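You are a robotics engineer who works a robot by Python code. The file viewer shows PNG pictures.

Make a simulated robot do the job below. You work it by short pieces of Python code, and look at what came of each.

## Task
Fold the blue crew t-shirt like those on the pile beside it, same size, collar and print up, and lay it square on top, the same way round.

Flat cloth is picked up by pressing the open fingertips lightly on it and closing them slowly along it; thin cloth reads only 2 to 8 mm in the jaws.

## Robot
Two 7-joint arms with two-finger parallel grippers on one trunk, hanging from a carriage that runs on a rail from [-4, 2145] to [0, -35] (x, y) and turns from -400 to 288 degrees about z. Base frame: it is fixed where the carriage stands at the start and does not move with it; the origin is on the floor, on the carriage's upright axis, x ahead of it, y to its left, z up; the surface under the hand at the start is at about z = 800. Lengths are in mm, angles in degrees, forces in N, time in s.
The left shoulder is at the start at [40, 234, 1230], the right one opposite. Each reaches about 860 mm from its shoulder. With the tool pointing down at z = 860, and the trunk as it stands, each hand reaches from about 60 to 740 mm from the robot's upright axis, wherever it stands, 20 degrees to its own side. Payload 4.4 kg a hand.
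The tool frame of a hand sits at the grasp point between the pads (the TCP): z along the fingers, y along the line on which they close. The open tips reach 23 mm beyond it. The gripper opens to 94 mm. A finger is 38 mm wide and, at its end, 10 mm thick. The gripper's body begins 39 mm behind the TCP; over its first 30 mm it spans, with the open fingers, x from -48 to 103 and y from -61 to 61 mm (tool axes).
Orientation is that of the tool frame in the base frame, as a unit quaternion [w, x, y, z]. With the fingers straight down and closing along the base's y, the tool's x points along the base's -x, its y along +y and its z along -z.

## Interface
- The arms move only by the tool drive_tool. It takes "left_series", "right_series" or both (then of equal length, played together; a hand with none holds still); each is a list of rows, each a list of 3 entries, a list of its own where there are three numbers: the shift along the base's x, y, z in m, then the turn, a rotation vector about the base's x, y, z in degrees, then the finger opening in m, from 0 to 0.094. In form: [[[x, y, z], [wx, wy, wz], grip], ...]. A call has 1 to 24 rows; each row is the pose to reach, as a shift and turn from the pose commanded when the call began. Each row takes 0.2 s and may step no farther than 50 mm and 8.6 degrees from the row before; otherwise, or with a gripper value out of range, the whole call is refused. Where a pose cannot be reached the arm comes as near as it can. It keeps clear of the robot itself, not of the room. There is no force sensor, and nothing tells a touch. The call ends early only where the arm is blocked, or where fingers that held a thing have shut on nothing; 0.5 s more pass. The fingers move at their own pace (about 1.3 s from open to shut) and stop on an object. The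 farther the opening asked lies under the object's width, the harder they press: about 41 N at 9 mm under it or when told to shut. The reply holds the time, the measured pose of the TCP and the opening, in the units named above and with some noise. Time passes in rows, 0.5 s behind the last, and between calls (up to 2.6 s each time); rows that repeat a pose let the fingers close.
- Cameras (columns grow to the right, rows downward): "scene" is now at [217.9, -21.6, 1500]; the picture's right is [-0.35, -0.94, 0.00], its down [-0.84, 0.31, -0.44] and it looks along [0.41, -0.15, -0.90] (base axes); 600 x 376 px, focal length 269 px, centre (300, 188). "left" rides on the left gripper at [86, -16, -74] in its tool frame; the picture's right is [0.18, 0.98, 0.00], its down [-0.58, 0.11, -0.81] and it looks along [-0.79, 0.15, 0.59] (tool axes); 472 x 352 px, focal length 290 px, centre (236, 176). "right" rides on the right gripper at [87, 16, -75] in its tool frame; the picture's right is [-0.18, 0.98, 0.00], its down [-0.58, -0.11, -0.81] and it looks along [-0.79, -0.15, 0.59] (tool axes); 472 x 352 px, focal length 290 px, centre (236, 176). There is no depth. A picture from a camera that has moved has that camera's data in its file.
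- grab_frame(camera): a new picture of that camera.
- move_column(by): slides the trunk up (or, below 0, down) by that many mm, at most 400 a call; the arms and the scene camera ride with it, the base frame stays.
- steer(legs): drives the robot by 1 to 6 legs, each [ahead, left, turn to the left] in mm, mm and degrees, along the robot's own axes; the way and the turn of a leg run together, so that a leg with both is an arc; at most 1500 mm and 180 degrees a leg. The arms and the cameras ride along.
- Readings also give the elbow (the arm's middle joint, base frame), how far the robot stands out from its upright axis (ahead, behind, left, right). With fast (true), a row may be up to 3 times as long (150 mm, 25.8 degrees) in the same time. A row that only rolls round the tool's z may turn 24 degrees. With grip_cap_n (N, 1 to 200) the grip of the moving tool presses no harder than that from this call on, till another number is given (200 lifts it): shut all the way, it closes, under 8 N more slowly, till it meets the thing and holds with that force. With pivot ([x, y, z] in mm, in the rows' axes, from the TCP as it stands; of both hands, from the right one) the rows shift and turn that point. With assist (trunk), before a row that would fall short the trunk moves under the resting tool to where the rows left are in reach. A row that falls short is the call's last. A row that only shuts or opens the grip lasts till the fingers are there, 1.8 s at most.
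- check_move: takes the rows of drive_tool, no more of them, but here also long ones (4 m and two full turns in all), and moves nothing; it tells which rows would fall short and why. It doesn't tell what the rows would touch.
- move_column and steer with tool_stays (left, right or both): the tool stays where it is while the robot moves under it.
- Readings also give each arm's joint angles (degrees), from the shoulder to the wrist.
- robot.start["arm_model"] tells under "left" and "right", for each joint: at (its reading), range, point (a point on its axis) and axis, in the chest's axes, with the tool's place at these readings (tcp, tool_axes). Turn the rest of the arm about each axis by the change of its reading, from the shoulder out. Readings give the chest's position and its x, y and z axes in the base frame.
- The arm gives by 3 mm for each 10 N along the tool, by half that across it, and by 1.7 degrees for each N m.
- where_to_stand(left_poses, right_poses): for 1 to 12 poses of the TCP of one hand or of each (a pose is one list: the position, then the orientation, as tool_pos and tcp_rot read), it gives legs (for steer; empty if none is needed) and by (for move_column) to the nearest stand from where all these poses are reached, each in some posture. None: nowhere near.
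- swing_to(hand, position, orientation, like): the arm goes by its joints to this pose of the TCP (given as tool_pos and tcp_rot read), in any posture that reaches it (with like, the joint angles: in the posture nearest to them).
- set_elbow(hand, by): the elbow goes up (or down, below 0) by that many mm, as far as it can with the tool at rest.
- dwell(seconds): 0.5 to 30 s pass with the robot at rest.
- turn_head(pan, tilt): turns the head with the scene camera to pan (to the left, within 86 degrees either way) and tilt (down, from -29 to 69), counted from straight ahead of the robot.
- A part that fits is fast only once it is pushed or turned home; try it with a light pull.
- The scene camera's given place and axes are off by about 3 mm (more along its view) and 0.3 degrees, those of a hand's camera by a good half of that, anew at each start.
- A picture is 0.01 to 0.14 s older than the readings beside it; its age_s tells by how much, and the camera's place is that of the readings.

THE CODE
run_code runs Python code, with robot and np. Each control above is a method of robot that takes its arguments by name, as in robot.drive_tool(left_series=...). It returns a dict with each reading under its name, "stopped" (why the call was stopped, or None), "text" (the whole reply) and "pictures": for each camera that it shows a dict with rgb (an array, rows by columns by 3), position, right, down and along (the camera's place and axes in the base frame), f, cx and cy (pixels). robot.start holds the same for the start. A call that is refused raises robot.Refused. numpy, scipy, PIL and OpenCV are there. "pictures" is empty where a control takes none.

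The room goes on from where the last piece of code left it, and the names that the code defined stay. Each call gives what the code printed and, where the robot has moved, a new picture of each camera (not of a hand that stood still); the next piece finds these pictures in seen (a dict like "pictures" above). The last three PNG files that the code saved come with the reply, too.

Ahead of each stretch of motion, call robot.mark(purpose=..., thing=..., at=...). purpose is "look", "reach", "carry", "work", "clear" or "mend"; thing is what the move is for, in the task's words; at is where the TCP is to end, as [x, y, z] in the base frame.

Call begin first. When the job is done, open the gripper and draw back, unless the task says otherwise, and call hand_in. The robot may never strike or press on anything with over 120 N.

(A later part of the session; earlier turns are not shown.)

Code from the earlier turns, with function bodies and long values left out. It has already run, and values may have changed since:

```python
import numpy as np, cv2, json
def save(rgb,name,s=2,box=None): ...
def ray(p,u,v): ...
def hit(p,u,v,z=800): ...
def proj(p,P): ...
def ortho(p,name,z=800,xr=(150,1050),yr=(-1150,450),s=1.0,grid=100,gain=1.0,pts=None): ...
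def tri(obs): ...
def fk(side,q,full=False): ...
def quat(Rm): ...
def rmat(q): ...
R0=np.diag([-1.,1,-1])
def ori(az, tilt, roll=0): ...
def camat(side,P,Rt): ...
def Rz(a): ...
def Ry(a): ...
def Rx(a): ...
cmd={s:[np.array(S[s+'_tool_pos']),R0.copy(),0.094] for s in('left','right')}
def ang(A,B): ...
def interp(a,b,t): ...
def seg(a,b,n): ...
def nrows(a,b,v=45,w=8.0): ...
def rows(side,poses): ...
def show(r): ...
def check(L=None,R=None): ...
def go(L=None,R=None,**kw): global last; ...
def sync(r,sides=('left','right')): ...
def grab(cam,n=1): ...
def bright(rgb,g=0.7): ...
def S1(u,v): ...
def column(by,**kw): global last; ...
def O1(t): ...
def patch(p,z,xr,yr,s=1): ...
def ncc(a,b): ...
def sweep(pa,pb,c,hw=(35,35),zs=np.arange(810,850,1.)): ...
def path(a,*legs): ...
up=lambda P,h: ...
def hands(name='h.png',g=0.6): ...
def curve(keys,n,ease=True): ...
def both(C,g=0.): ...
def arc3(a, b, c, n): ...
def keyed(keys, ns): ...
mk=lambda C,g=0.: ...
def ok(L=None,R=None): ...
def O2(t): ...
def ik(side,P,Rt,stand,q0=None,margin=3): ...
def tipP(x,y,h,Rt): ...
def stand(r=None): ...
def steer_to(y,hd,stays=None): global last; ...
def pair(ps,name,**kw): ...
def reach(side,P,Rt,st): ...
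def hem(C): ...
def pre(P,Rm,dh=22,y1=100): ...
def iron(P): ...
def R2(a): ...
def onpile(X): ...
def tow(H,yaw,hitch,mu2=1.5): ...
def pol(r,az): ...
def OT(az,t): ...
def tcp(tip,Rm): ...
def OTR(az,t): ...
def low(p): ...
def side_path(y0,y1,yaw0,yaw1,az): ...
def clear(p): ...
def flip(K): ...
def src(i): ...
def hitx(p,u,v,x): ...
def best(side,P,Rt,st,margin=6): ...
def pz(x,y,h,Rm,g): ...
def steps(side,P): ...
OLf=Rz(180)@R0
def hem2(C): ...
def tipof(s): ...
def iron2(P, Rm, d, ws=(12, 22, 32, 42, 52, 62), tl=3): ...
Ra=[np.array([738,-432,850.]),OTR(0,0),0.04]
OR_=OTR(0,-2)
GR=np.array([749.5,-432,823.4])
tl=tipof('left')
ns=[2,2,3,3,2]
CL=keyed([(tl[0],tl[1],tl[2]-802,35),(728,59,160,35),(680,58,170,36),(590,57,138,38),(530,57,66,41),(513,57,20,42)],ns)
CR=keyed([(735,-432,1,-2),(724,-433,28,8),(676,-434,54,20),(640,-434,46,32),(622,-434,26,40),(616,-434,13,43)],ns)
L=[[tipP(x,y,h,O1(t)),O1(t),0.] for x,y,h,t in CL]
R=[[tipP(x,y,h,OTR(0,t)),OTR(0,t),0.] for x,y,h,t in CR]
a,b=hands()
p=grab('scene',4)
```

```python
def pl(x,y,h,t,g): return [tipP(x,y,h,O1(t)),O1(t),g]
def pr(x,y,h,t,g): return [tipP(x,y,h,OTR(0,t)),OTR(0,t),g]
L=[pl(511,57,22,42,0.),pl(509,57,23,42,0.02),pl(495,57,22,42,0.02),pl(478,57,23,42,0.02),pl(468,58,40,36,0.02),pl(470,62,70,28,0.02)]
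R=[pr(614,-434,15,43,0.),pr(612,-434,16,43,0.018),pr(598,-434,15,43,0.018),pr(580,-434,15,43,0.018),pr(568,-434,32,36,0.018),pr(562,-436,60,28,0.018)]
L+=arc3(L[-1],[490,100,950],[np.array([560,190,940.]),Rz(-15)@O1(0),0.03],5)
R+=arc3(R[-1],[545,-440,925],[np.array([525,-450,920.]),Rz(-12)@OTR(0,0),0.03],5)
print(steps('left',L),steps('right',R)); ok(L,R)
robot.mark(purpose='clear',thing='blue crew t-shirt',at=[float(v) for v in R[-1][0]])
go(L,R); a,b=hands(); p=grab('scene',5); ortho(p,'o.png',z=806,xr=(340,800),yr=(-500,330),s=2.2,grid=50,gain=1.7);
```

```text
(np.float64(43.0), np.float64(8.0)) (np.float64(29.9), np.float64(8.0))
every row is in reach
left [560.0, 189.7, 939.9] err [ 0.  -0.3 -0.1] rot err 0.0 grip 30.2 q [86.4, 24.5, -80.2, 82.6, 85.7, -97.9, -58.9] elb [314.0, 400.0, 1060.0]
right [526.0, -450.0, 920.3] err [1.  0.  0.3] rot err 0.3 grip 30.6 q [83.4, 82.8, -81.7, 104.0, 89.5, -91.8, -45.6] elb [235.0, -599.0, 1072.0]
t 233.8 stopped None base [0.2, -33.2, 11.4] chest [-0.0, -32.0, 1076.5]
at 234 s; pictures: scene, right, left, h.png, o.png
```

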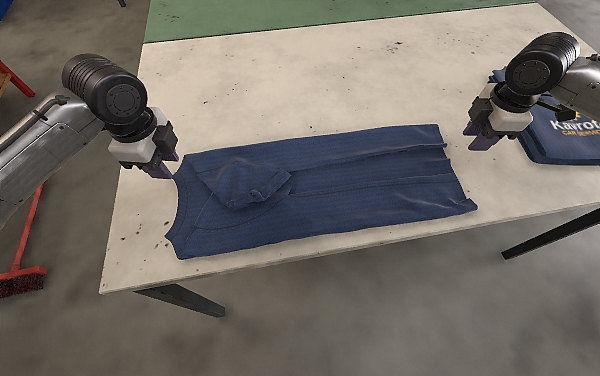

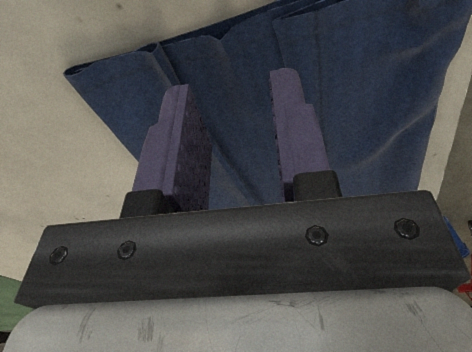

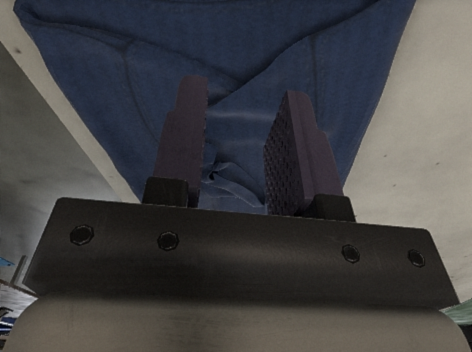

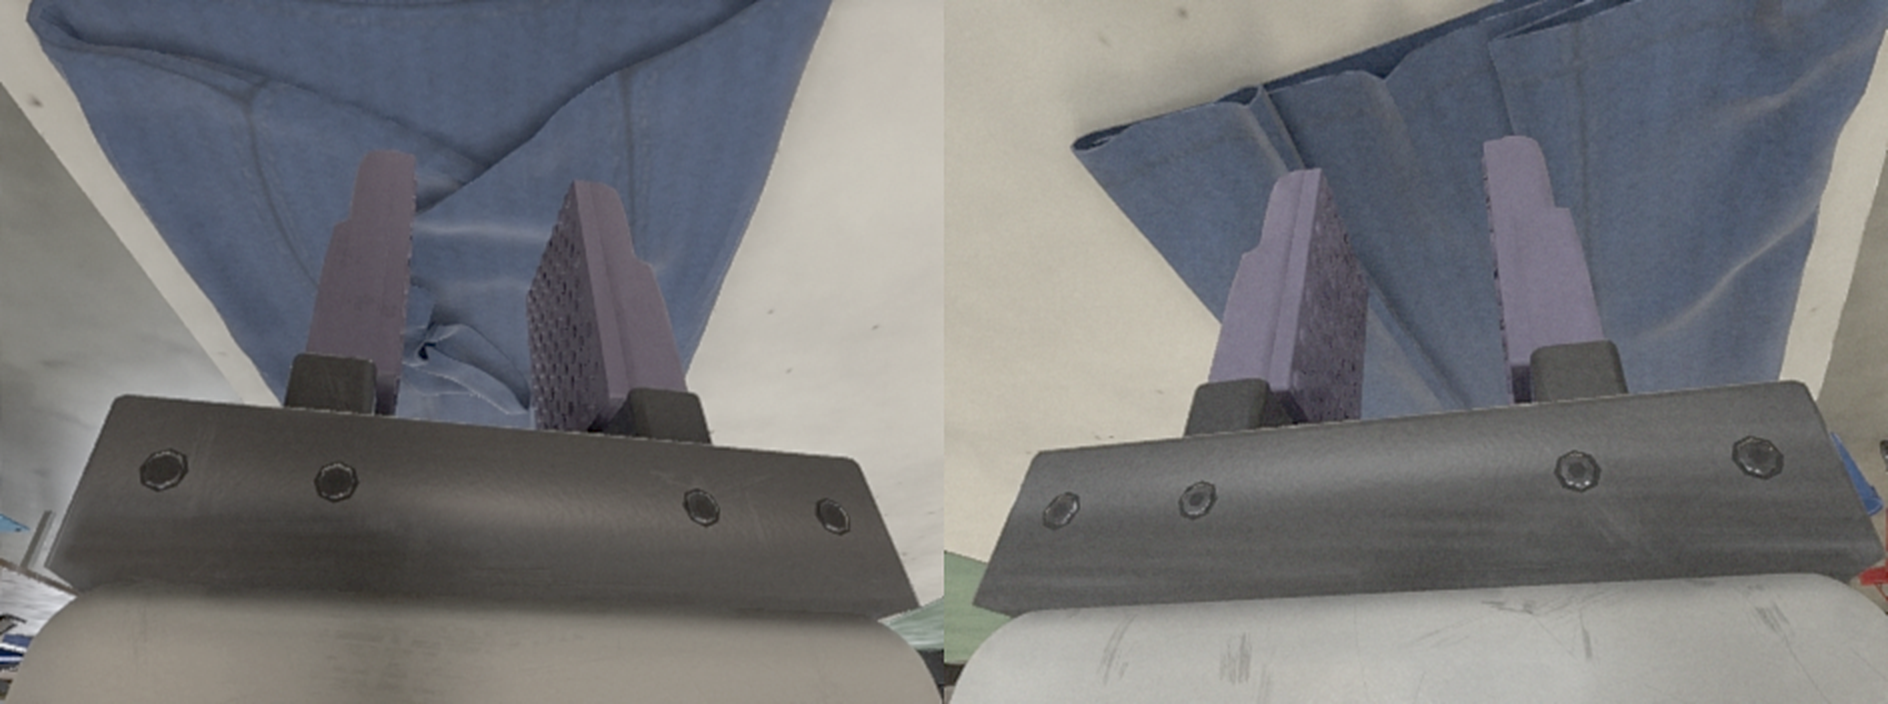

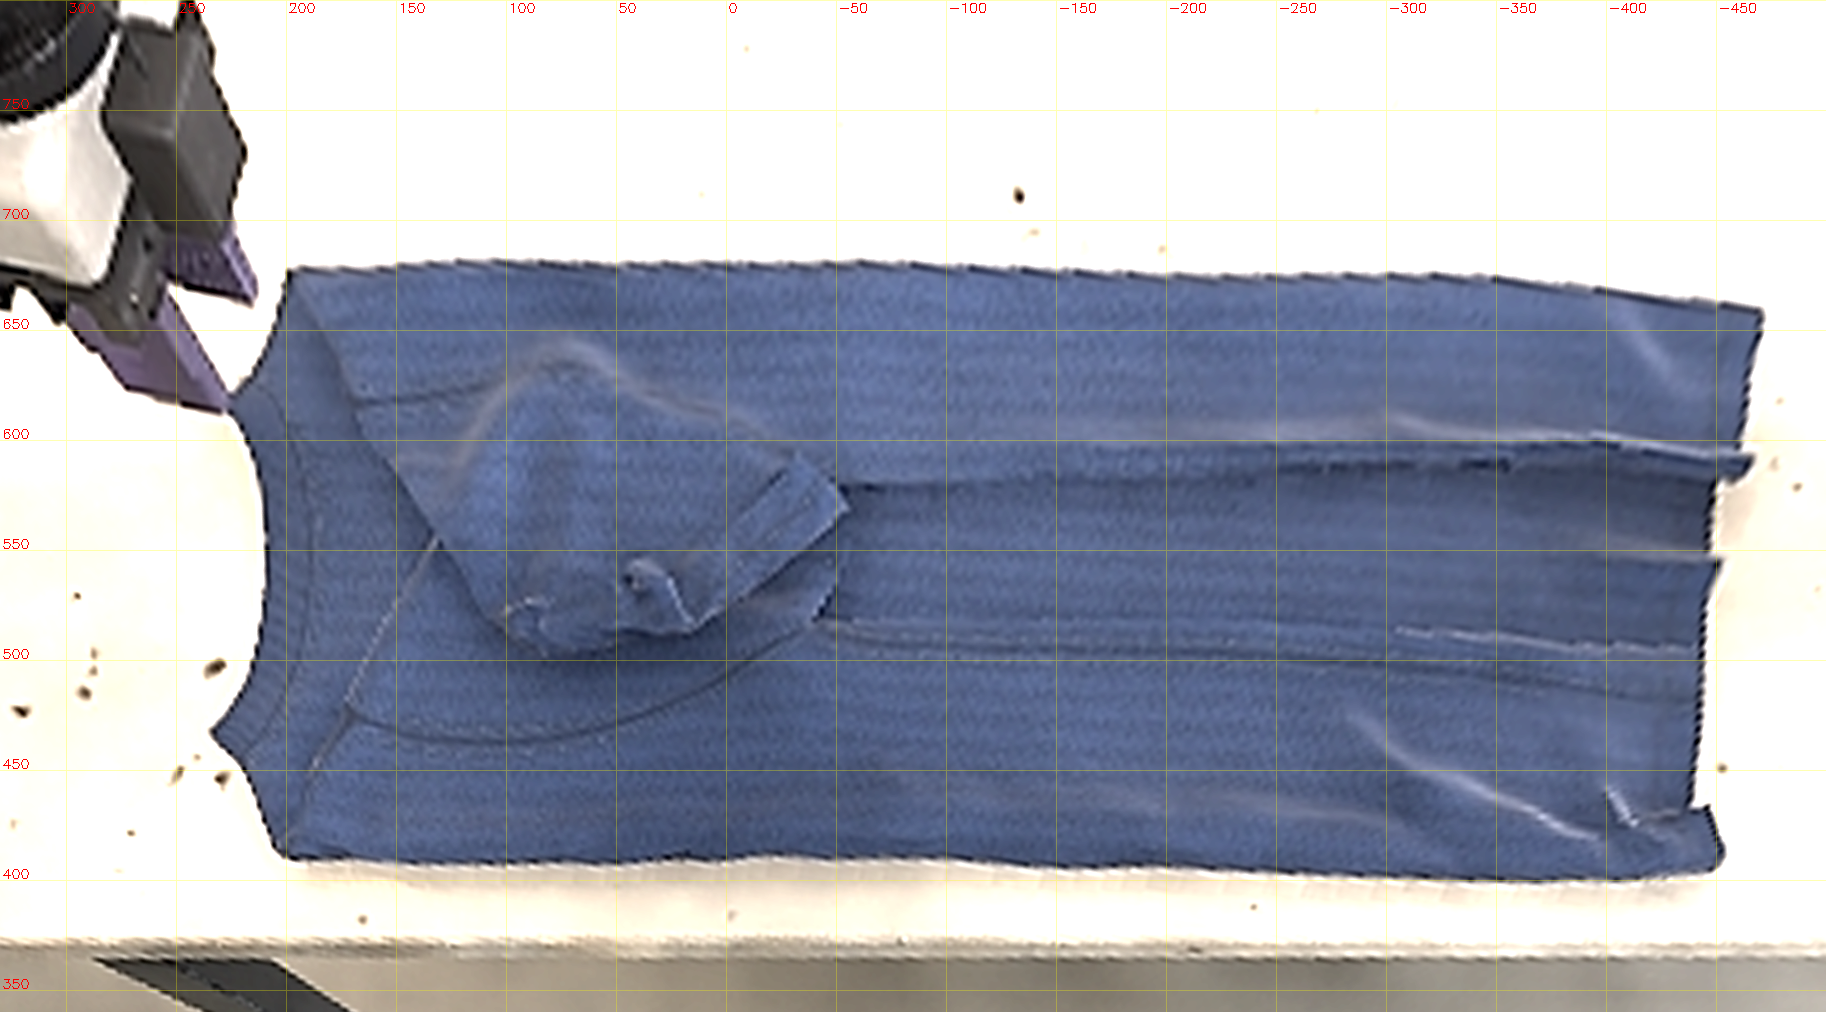

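```python
n=10
L=seg(cmd['left'],[np.array([612,385,925.]),Rz(61.4)@OLf,0.044],n)
R=seg(cmd['right'],[np.array([440,-440,905.]),Rz(3)@R0,0.044],n)
print(steps('left',L),steps('right',R)); ok(L,R)
robot.mark(purpose='reach',thing='blue crew t-shirt',at=[440,-425,826])
go(L,R)
steer_to(-35,-49,'right')
last=robot.turn_head(pan=28,tilt=60)
a,b=hands(); p=grab('scene',5)
pair([p,b,a],'o.png',z=807,xr=(370,720),yr=(-500,-340),s=3.5,grid=20,gain=2.0)
```

```text
(np.float64(20.2), np.float64(1.4)) (np.float64(8.7), np.float64(7.5))
every row is in reach
left [612.3, 385.3, 925.1] err [0.3 0.3 0.1] rot err 0.1 grip 44.2 q [86.7, 30.9, -80.4, 57.0, 83.4, -95.0, -104.5] elb [290.0, 435.0, 1062.0]
right [440.5, -440.2, 904.8] err [ 0.5 -0.2 -0.2] rot err 0.3 grip 42.6 q [78.3, 93.7, -80.5, 121.1, 89.6, -87.5, 36.0] elb [167.0, -621.0, 1080.0]
t 236.3 stopped None base [0.2, -33.2, 11.4] chest [-0.1, -32.1, 1076.4]
left [665.2, -358.0, 925.2] err [-0.1 -0.3  0.2] rot err 0.2 grip 44.2 q [86.8, 30.9, -80.4, 57.1, 83.4, -95.1, -104.4] elb [549.0, -53.0, 1061.0]
right [441.4, -439.4, 904.9] err [ 1.4  0.6 -0.1] rot err 0.4 grip 42.6 q [86.3, 0.5, -84.6, 62.2, 84.4, -92.8, 9.3] elb [117.0, -480.0, 1053.0]
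t 245.4 stopped None base [0.1, -31.8, -48.7] chest [-0.0, -32.0, 1074.7]
stand [  -0.   -32.   -48.9 1074.7]
at 247 s; pictures: scene, right, left, h.png, o.png
```

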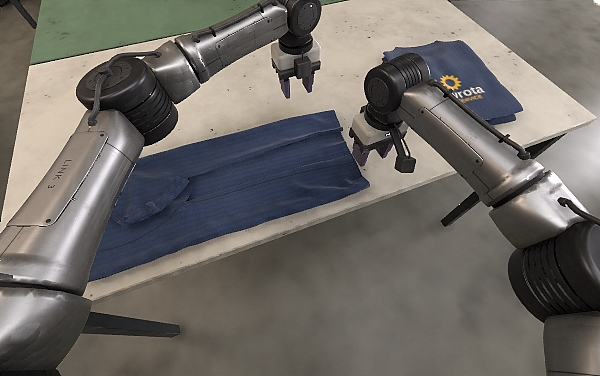

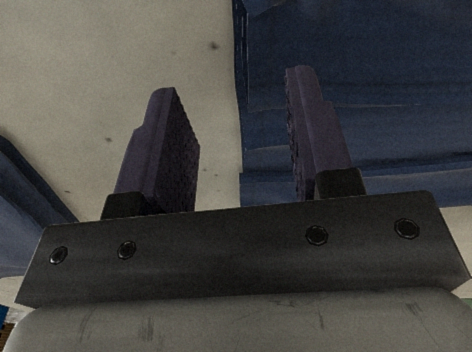

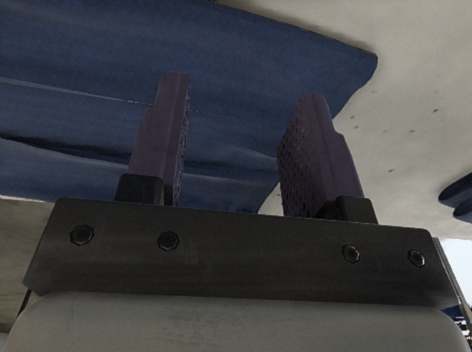

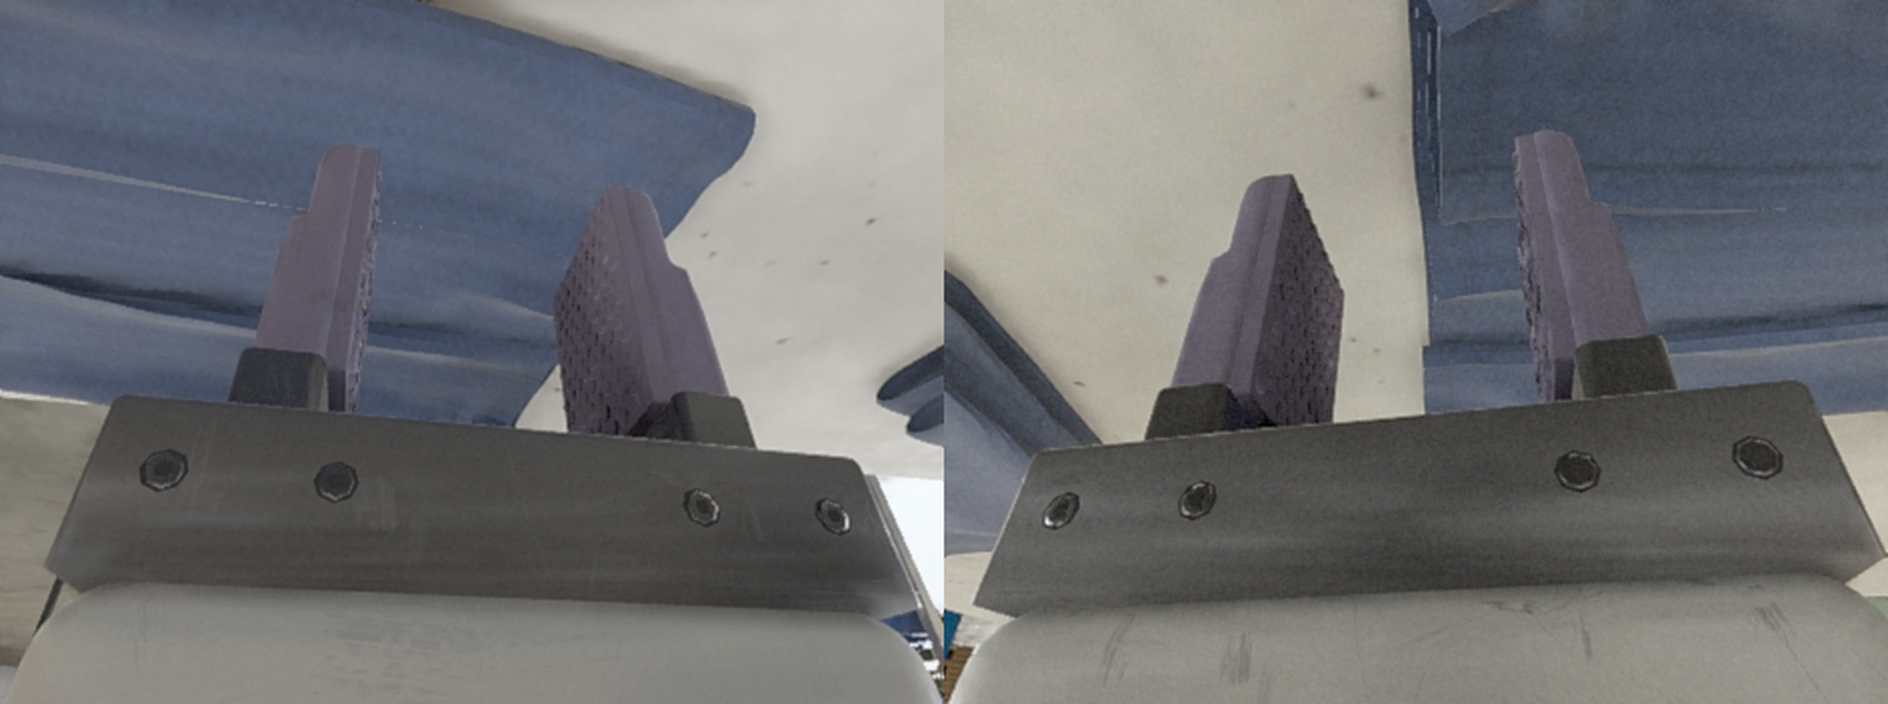

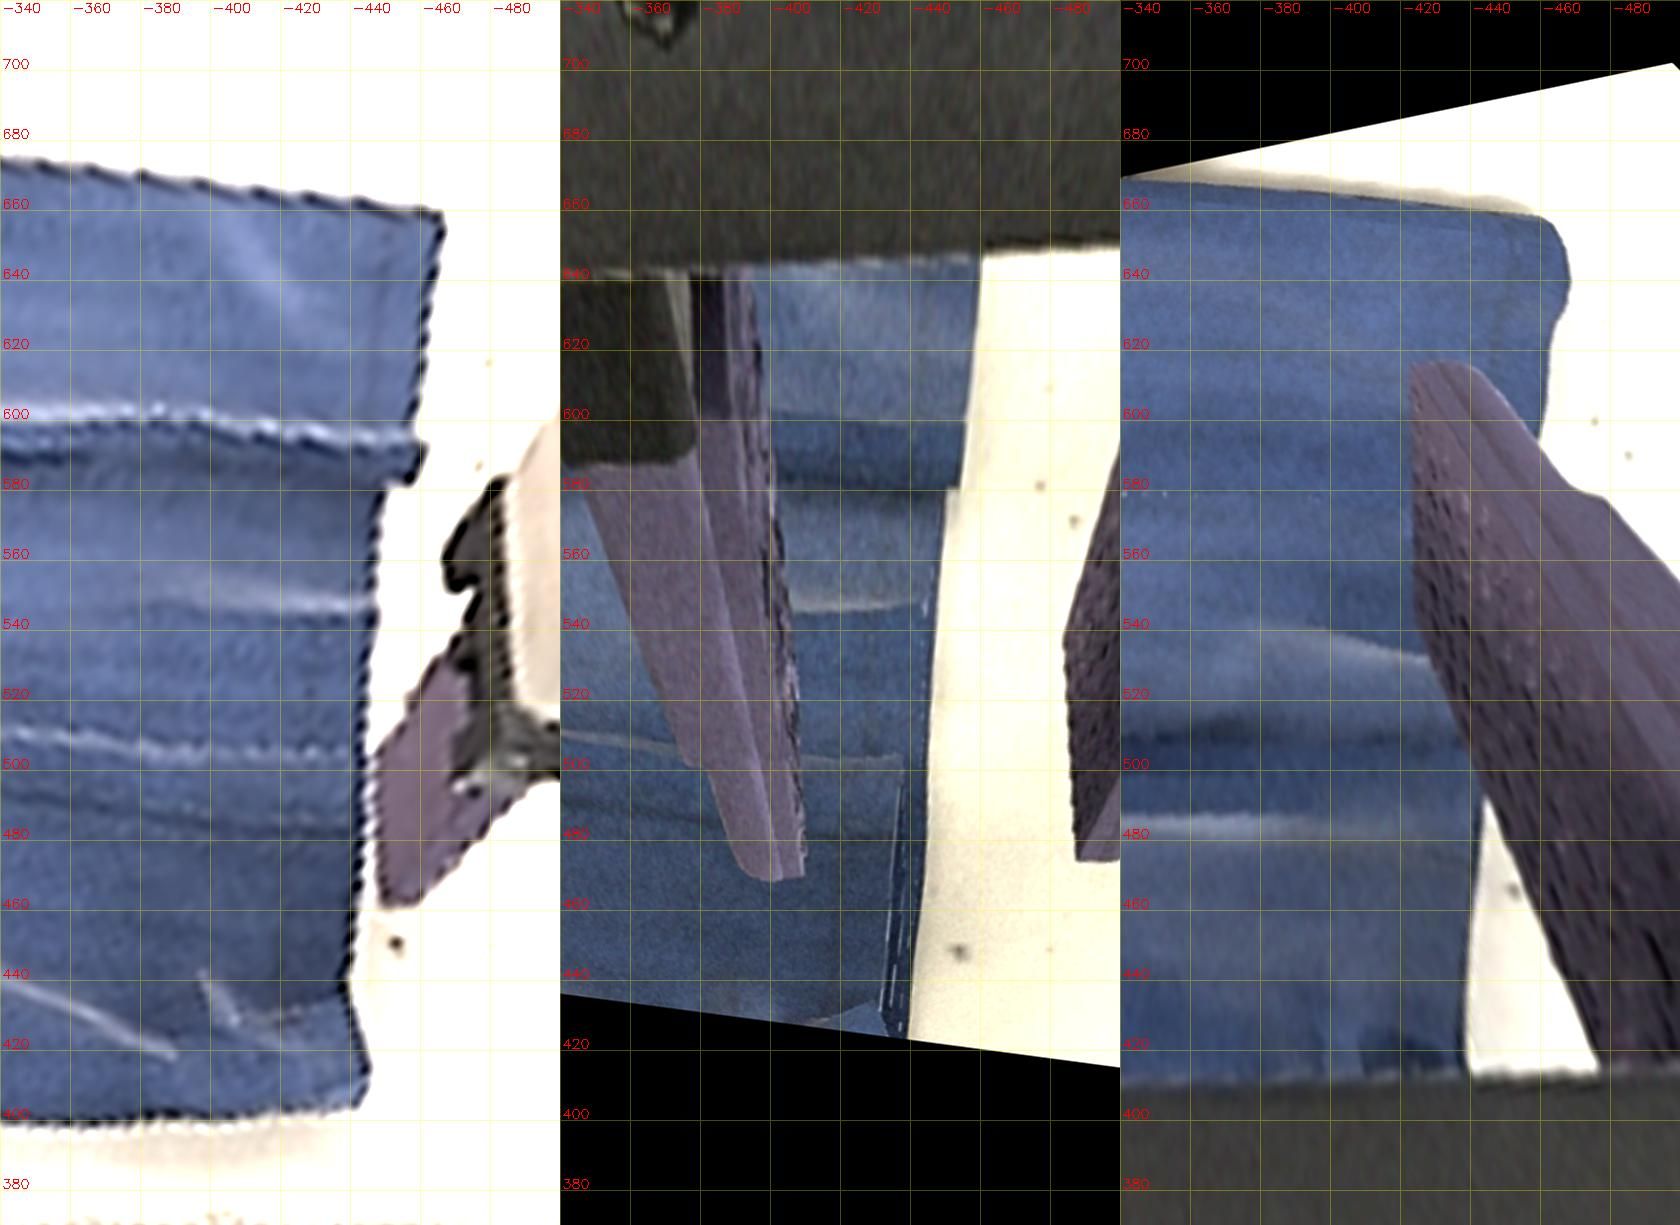

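```python
OL=Rz(-4)@Rx(4)@OLf; OR_=Rz(-4)@O2(4)
GL=np.array([636,-444,825.4]); GR=np.array([418,-423,825.4])
R=arc3(cmd['right'],[460,-424,880],[np.array([460,-422,838.]),OR_,0.],5)
for q in R: q[2]=0.
R+=[[np.array([459,-422,831.]),OR_,0.],[np.array([445,-422,830.5]),OR_,0.],[np.array([430,-422,830.5]),OR_,0.],[np.array([418,-422,830.5]),OR_,0.],[np.array([418,-423,834.]),OR_,0.02],[np.array([418,-423,838.]),OR_,0.04]]
La=[up(GL,16),OL,0.04]
L=arc3(cmd['left'],[638,-440,910],La,len(R))
for q in L: q[2]=0.04
print(steps('left',L),steps('right',R)); ok(L,R)
go(L,R); a,b=hands(); p=grab('scene',4)
pair([p,b,a],'o.png',z=806,xr=(360,720),yr=(-500,-340),s=3.5,grid=20,gain=2.0)
```

```text
(np.float64(15.4), np.float64(0.6)) (np.float64(16.2), np.float64(1.6))
every row is in reach
left [635.3, -443.6, 841.0] err [-0.7  0.4 -0.4] rot err 0.4 grip 40.2 q [82.7, 7.1, -82.0, 21.4, 78.6, -88.9, -120.6] elb [459.0, -179.0, 1031.0]
right [417.9, -422.9, 838.1] err [-0.1  0.1  0.1] rot err 0.1 grip 40.0 q [79.5, 4.2, -85.8, 69.2, 82.6, -88.1, 19.7] elb [95.0, -493.0, 1009.0]
t 249.8 stopped None base [0.1, -31.8, -48.7] chest [-0.1, -31.9, 1074.9]
at 250 s; pictures: scene, right, left, h.png, o.png
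```

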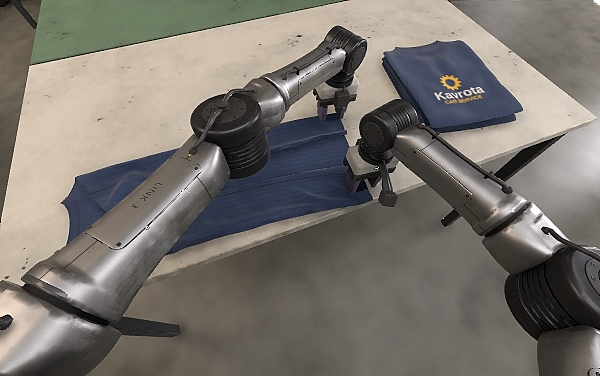

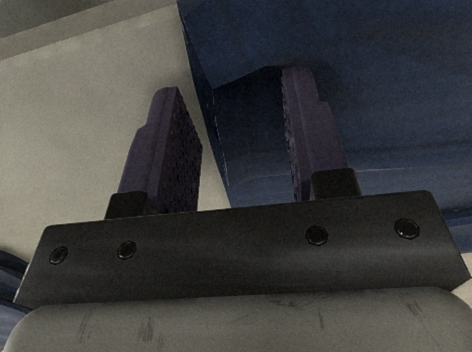

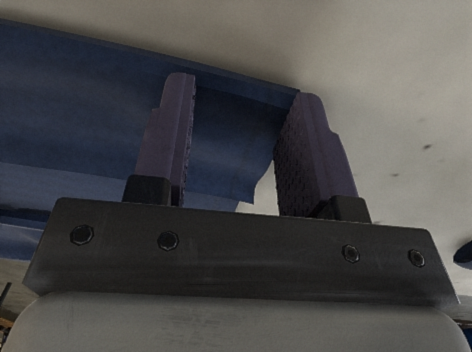

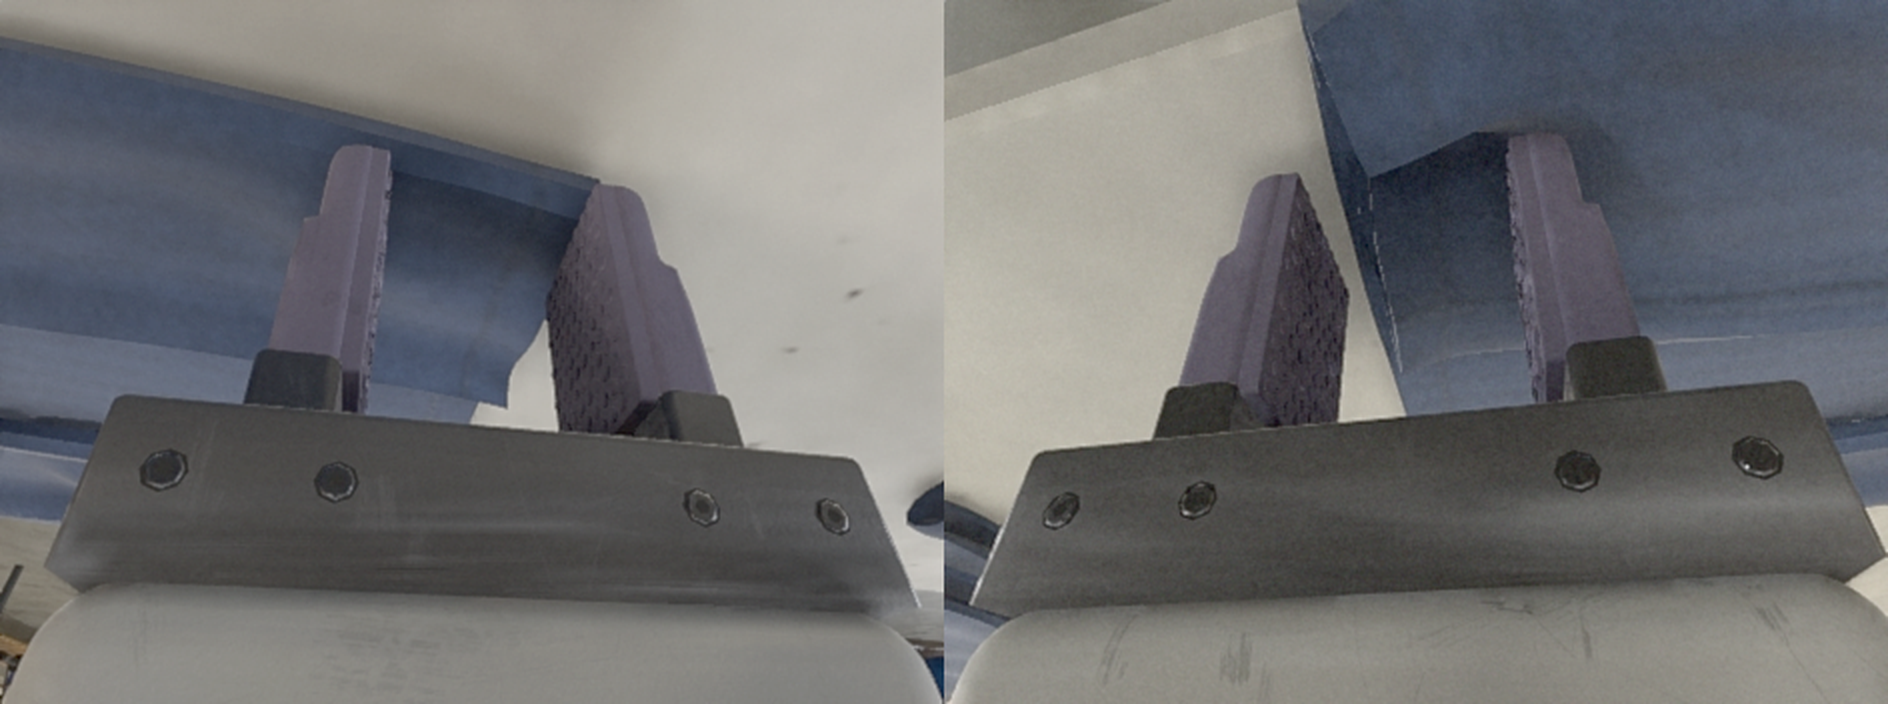

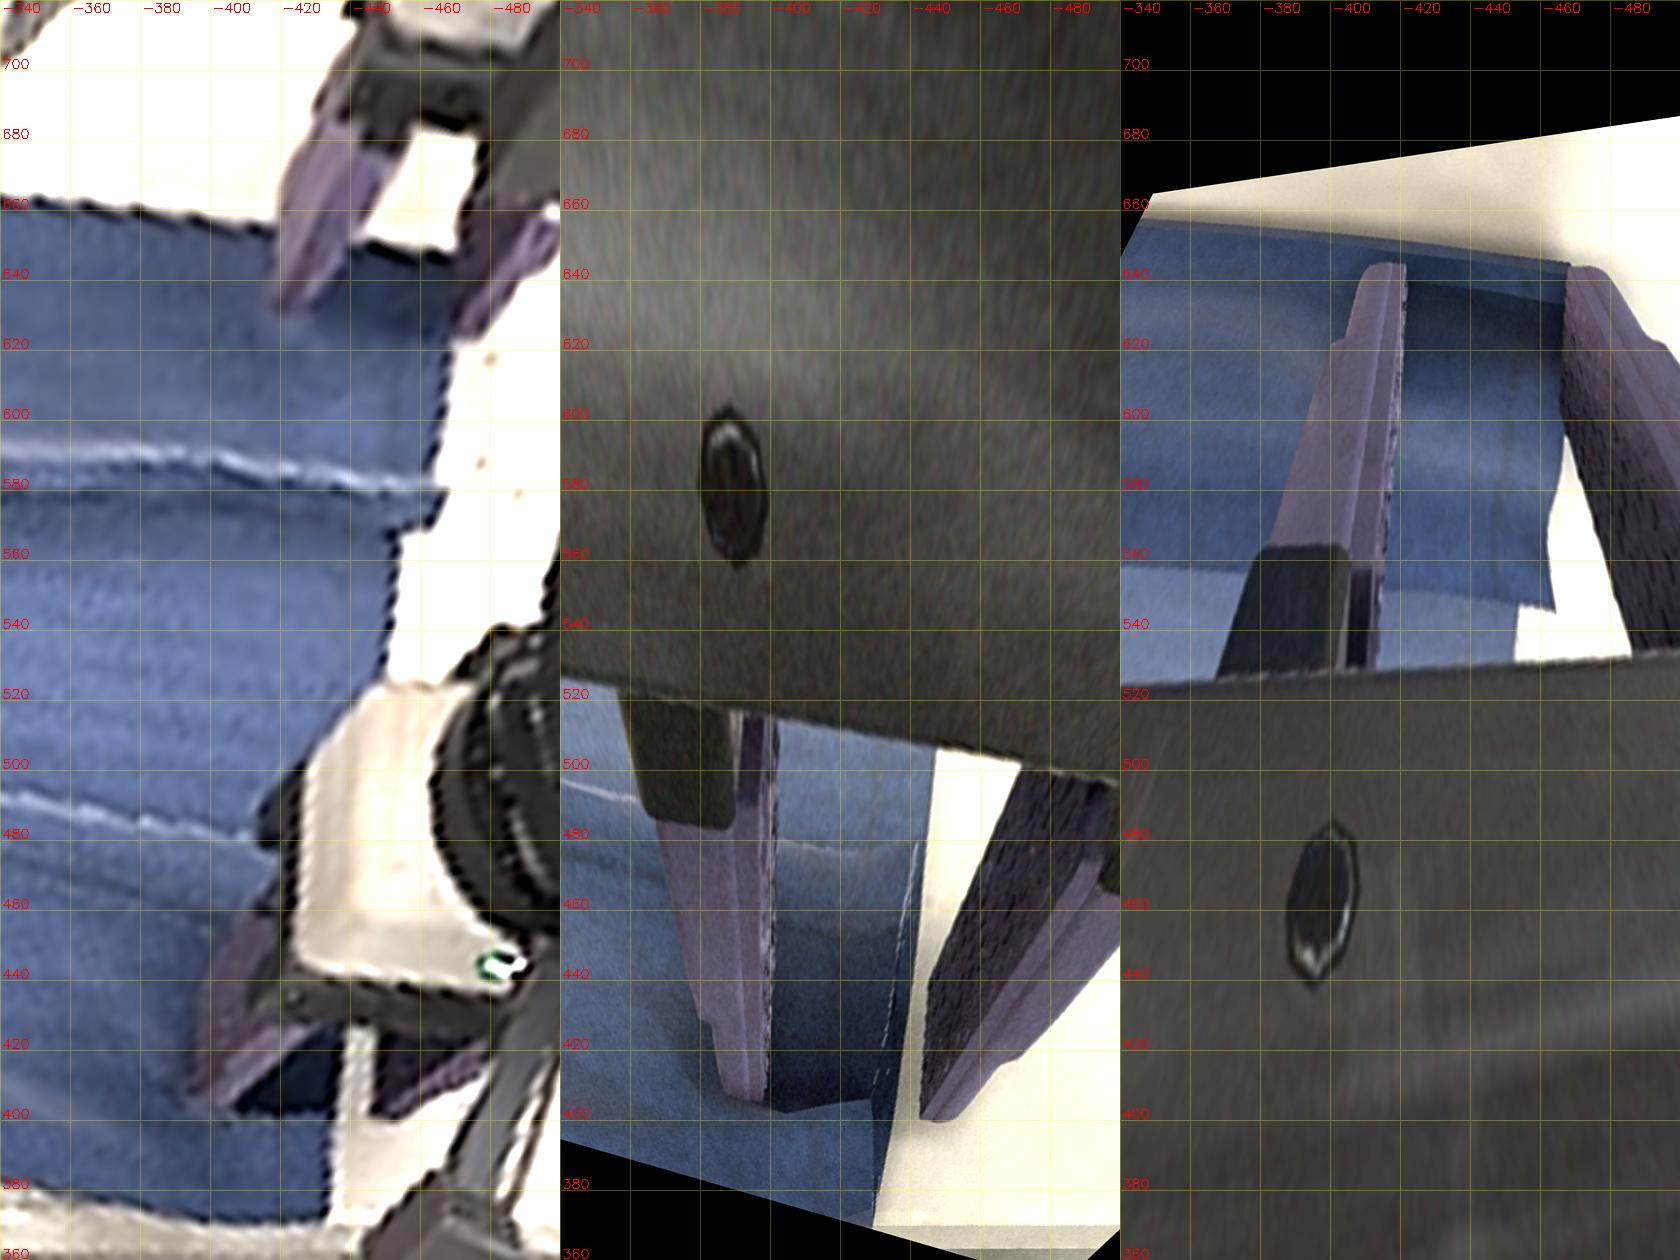

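```python
OL=Rz(-7)@Rx(4)@OLf; OR_=Rz(-7)@O2(4)
GL=np.array([622,-448,825.3]); GR=np.array([403,-419,825.3])
L=path(cmd['left'],([up(GL,9),OL,0.042],2),([GL,OL,0.042],2)); R=path(cmd['right'],([up(GR,10),OR_,0.04],2),([GR,OR_,0.04],2))
for q in L: q[2]=0.042
u=Rz(-7)@np.array([0,1,0.07])
L+=[[GL+u*d,OL,g] for g,d in zip([0.035,0.028,0.021,0.014,0.,0.],[0,3.5,7,10.5,14,16])]
R+=[[GR+u*d,OR_,g] for g,d in zip([0.033,0.027,0.021,0.014,0.,0.],[0,3.5,6.5,9.5,13,15])]
ok(L,R)
robot.mark(purpose='work',thing='blue crew t-shirt',at=[float(v) for v in GR])
go(L,R); a,b=hands(); p=grab('scene',4); ortho(p,'o.png',z=806,xr=(340,800),yr=(-500,330),s=2.0,grid=50,gain=1.7);
```

```text
every row is in reach
left [623.7, -433.0, 827.3] err [-0.2 -0.9  0.9] rot err 0.3 grip 6.1 q [80.4, 13.4, -81.7, 35.7, 77.6, -89.6, -115.9] elb [487.0, -148.0, 1017.0]
right [405.2, -404.8, 827.7] err [ 0.4 -0.7  1.4] rot err 0.2 grip 7.0 q [77.9, 5.6, -86.0, 74.8, 81.1, -87.8, 26.8] elb [87.0, -497.0, 998.0]
t 252.9 stopped None base [0.1, -31.8, -48.7] chest [0.2, -32.3, 1074.9]
at 253 s; pictures: scene, right, left, h.png, o.png
```

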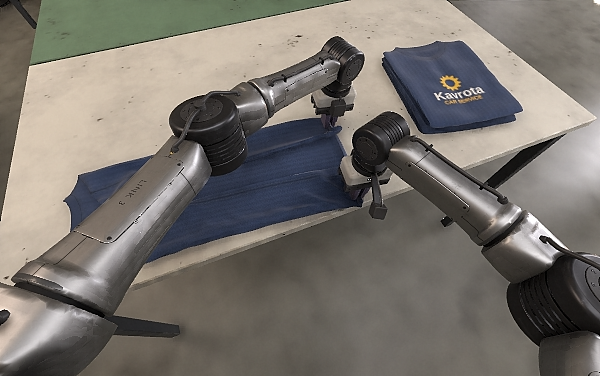

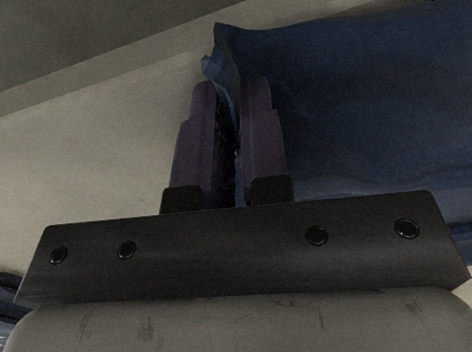

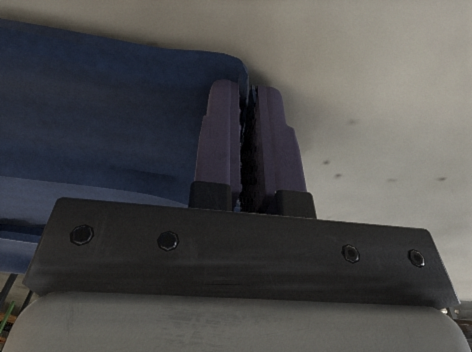

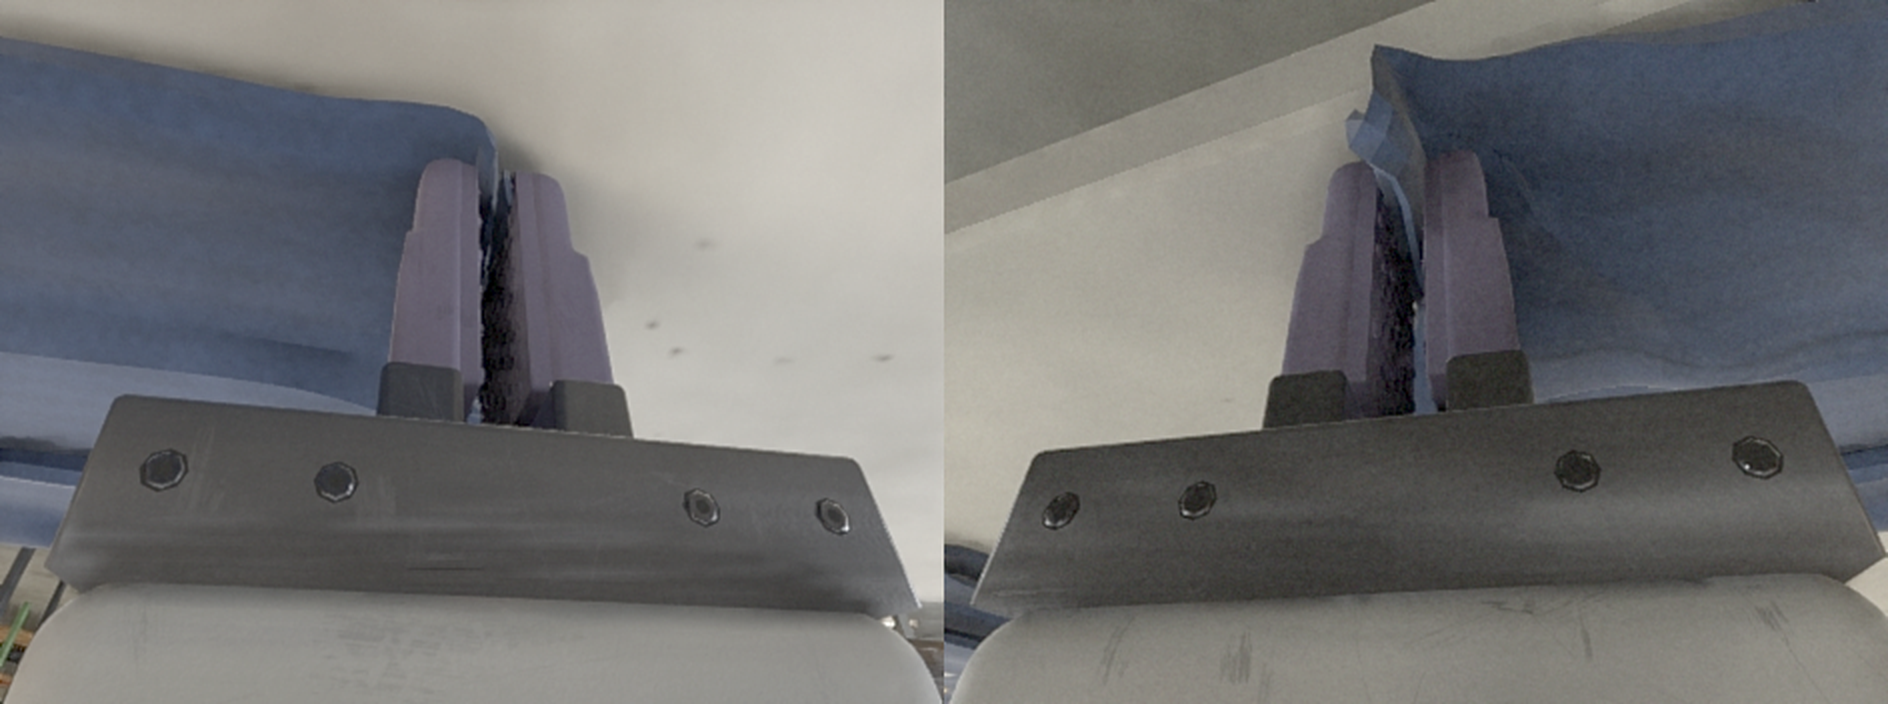

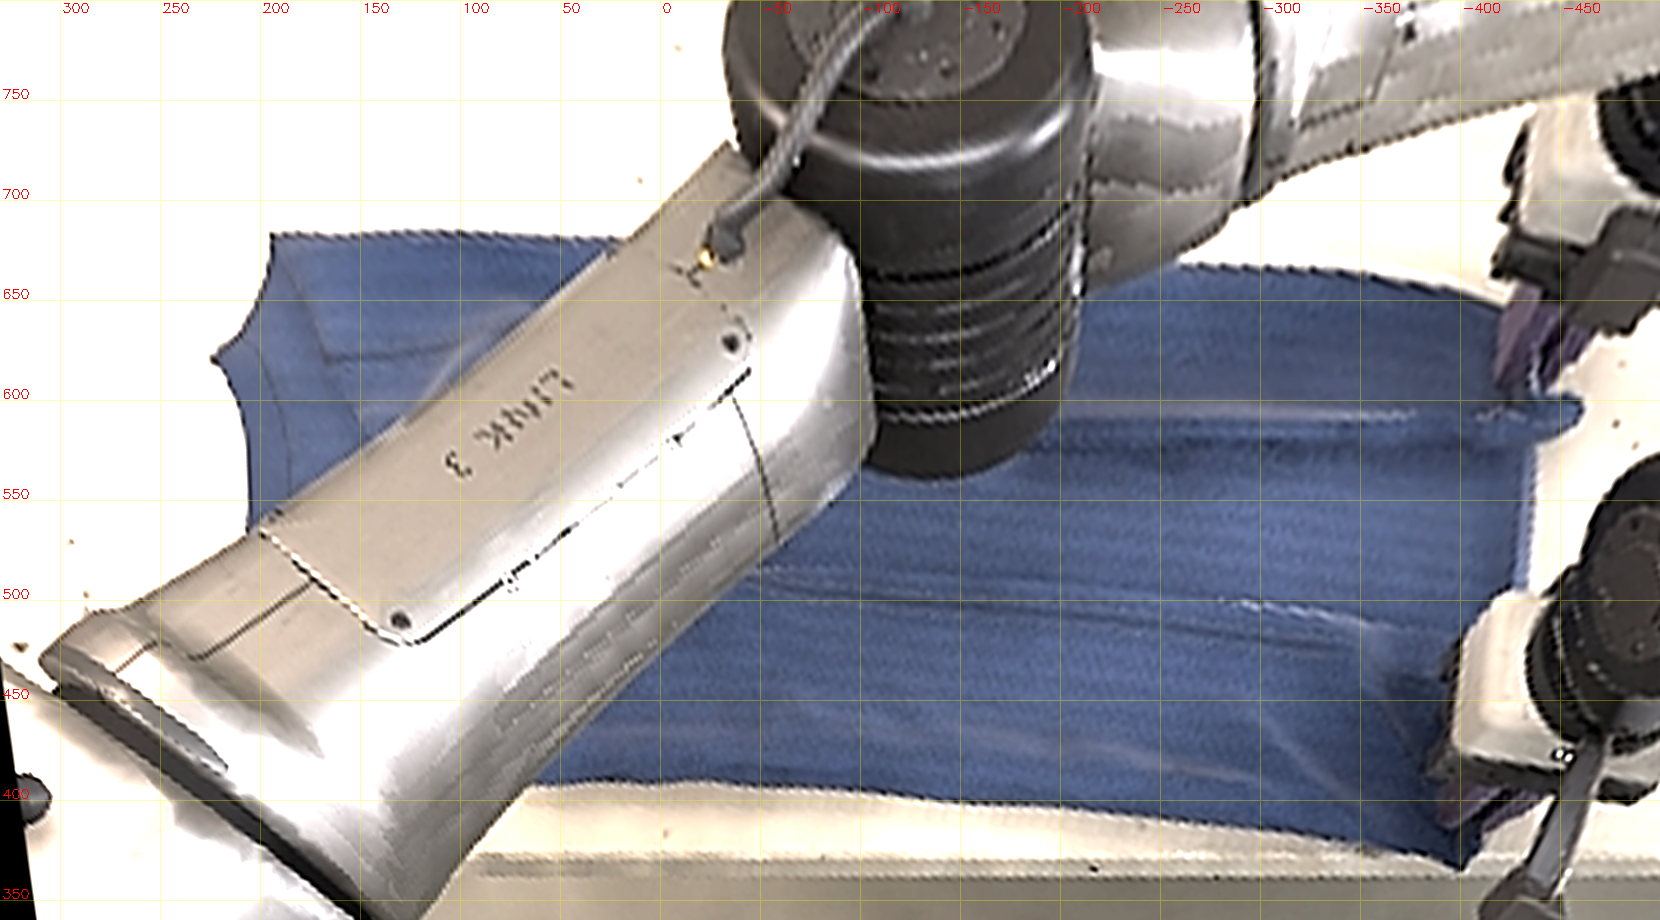

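```python
def hem3(CL,CR,g=0.):
    L=[];R=[]
    for (x,y,h,t,w),(x2,y2,h2,t2,w2) in zip(CL,CR):
        A=Rz(w)@Rx(t)@OLf; B=Rz(w2)@O2(t2)
        L.append([tipP(x,y,h,A),A,g]); R.append([tipP(x2,y2,h2,B),B,g])
    return L,R
ns=[2,2,2]
CL=keyed([(624,-431,2,4,-7),(626,-423,45,4,-7),(631,-385,125,5,-6),(634,-325,197,6,-5)],ns)
CR=keyed([(405,-403,2,4,-7),(407,-397,45,5,-7),(412,-364,125,7,-6),(415,-307,197,8,-5)],ns)
L,R=hem3(CL,CR); print(steps('left',L),steps('right',R)); ok(L,R)
robot.mark(purpose='work',thing='blue crew t-shirt',at=[655,150,838])
go(L,R)
assert 1.5<last['left_grip_width']<12 and 1.5<last['right_grip_width']<12 and not last['stopped']
steer_to(315,-45)
print(tipof('left'),tipof('right'))
a,b=hands(); p=grab('scene',4); save(bright(p['rgb'],0.6),'s.png',3); ortho(p,'o.png',z=806,xr=(340,800),yr=(-250,330),s=2.0,grid=50,gain=1.7);
```

```text
(np.float64(48.3), np.float64(0.9)) (np.float64(47.3), np.float64(1.2))
every row is in reach
left [633.1, -327.8, 1021.6] err [-0.7 -0.4 -0.3] rot err 0.3 grip 5.8 q [98.2, 33.9, -86.4, 65.9, 91.6, -106.3, -103.8] elb [554.0, -33.0, 1123.0]
right [413.6, -310.6, 1022.1] err [-1.1 -0.4  0.3] rot err 0.2 grip 7.0 q [92.3, -2.0, -74.8, 78.0, 95.5, -100.5, 37.7] elb [127.0, -469.0, 1097.0]
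t 254.7 stopped None base [0.1, -31.9, -48.7] chest [-0.3, -32.4, 1074.5]
left [652.1, 64.7, 1021.4] err [-0.4 -0.2 -0.5] rot err 0.3 grip 5.8 q [98.2, 33.9, -86.4, 65.9, 91.6, -106.2, -103.8] elb [552.0, 352.0, 1123.0]
right [432.3, 66.7, 1021.2] err [-0.5 -0.2 -0.6] rot err 0.1 grip 7.0 q [92.2, -2.1, -74.8, 77.8, 95.4, -100.5, 37.6] elb [157.0, -111.0, 1097.0]
t 257.4 stopped None base [-0.8, 317.5, -44.9] chest [-0.5, 315.2, 1074.5]
stand [-5.0000e-01  3.1520e+02 -4.4900e+01  1.0745e+03]
[652.07642447  67.18192296 998.53431605] [432.37441097  69.86455762 998.41886662]
at 258 s; pictures: scene, right, left, h.png, s.png, o.png
```

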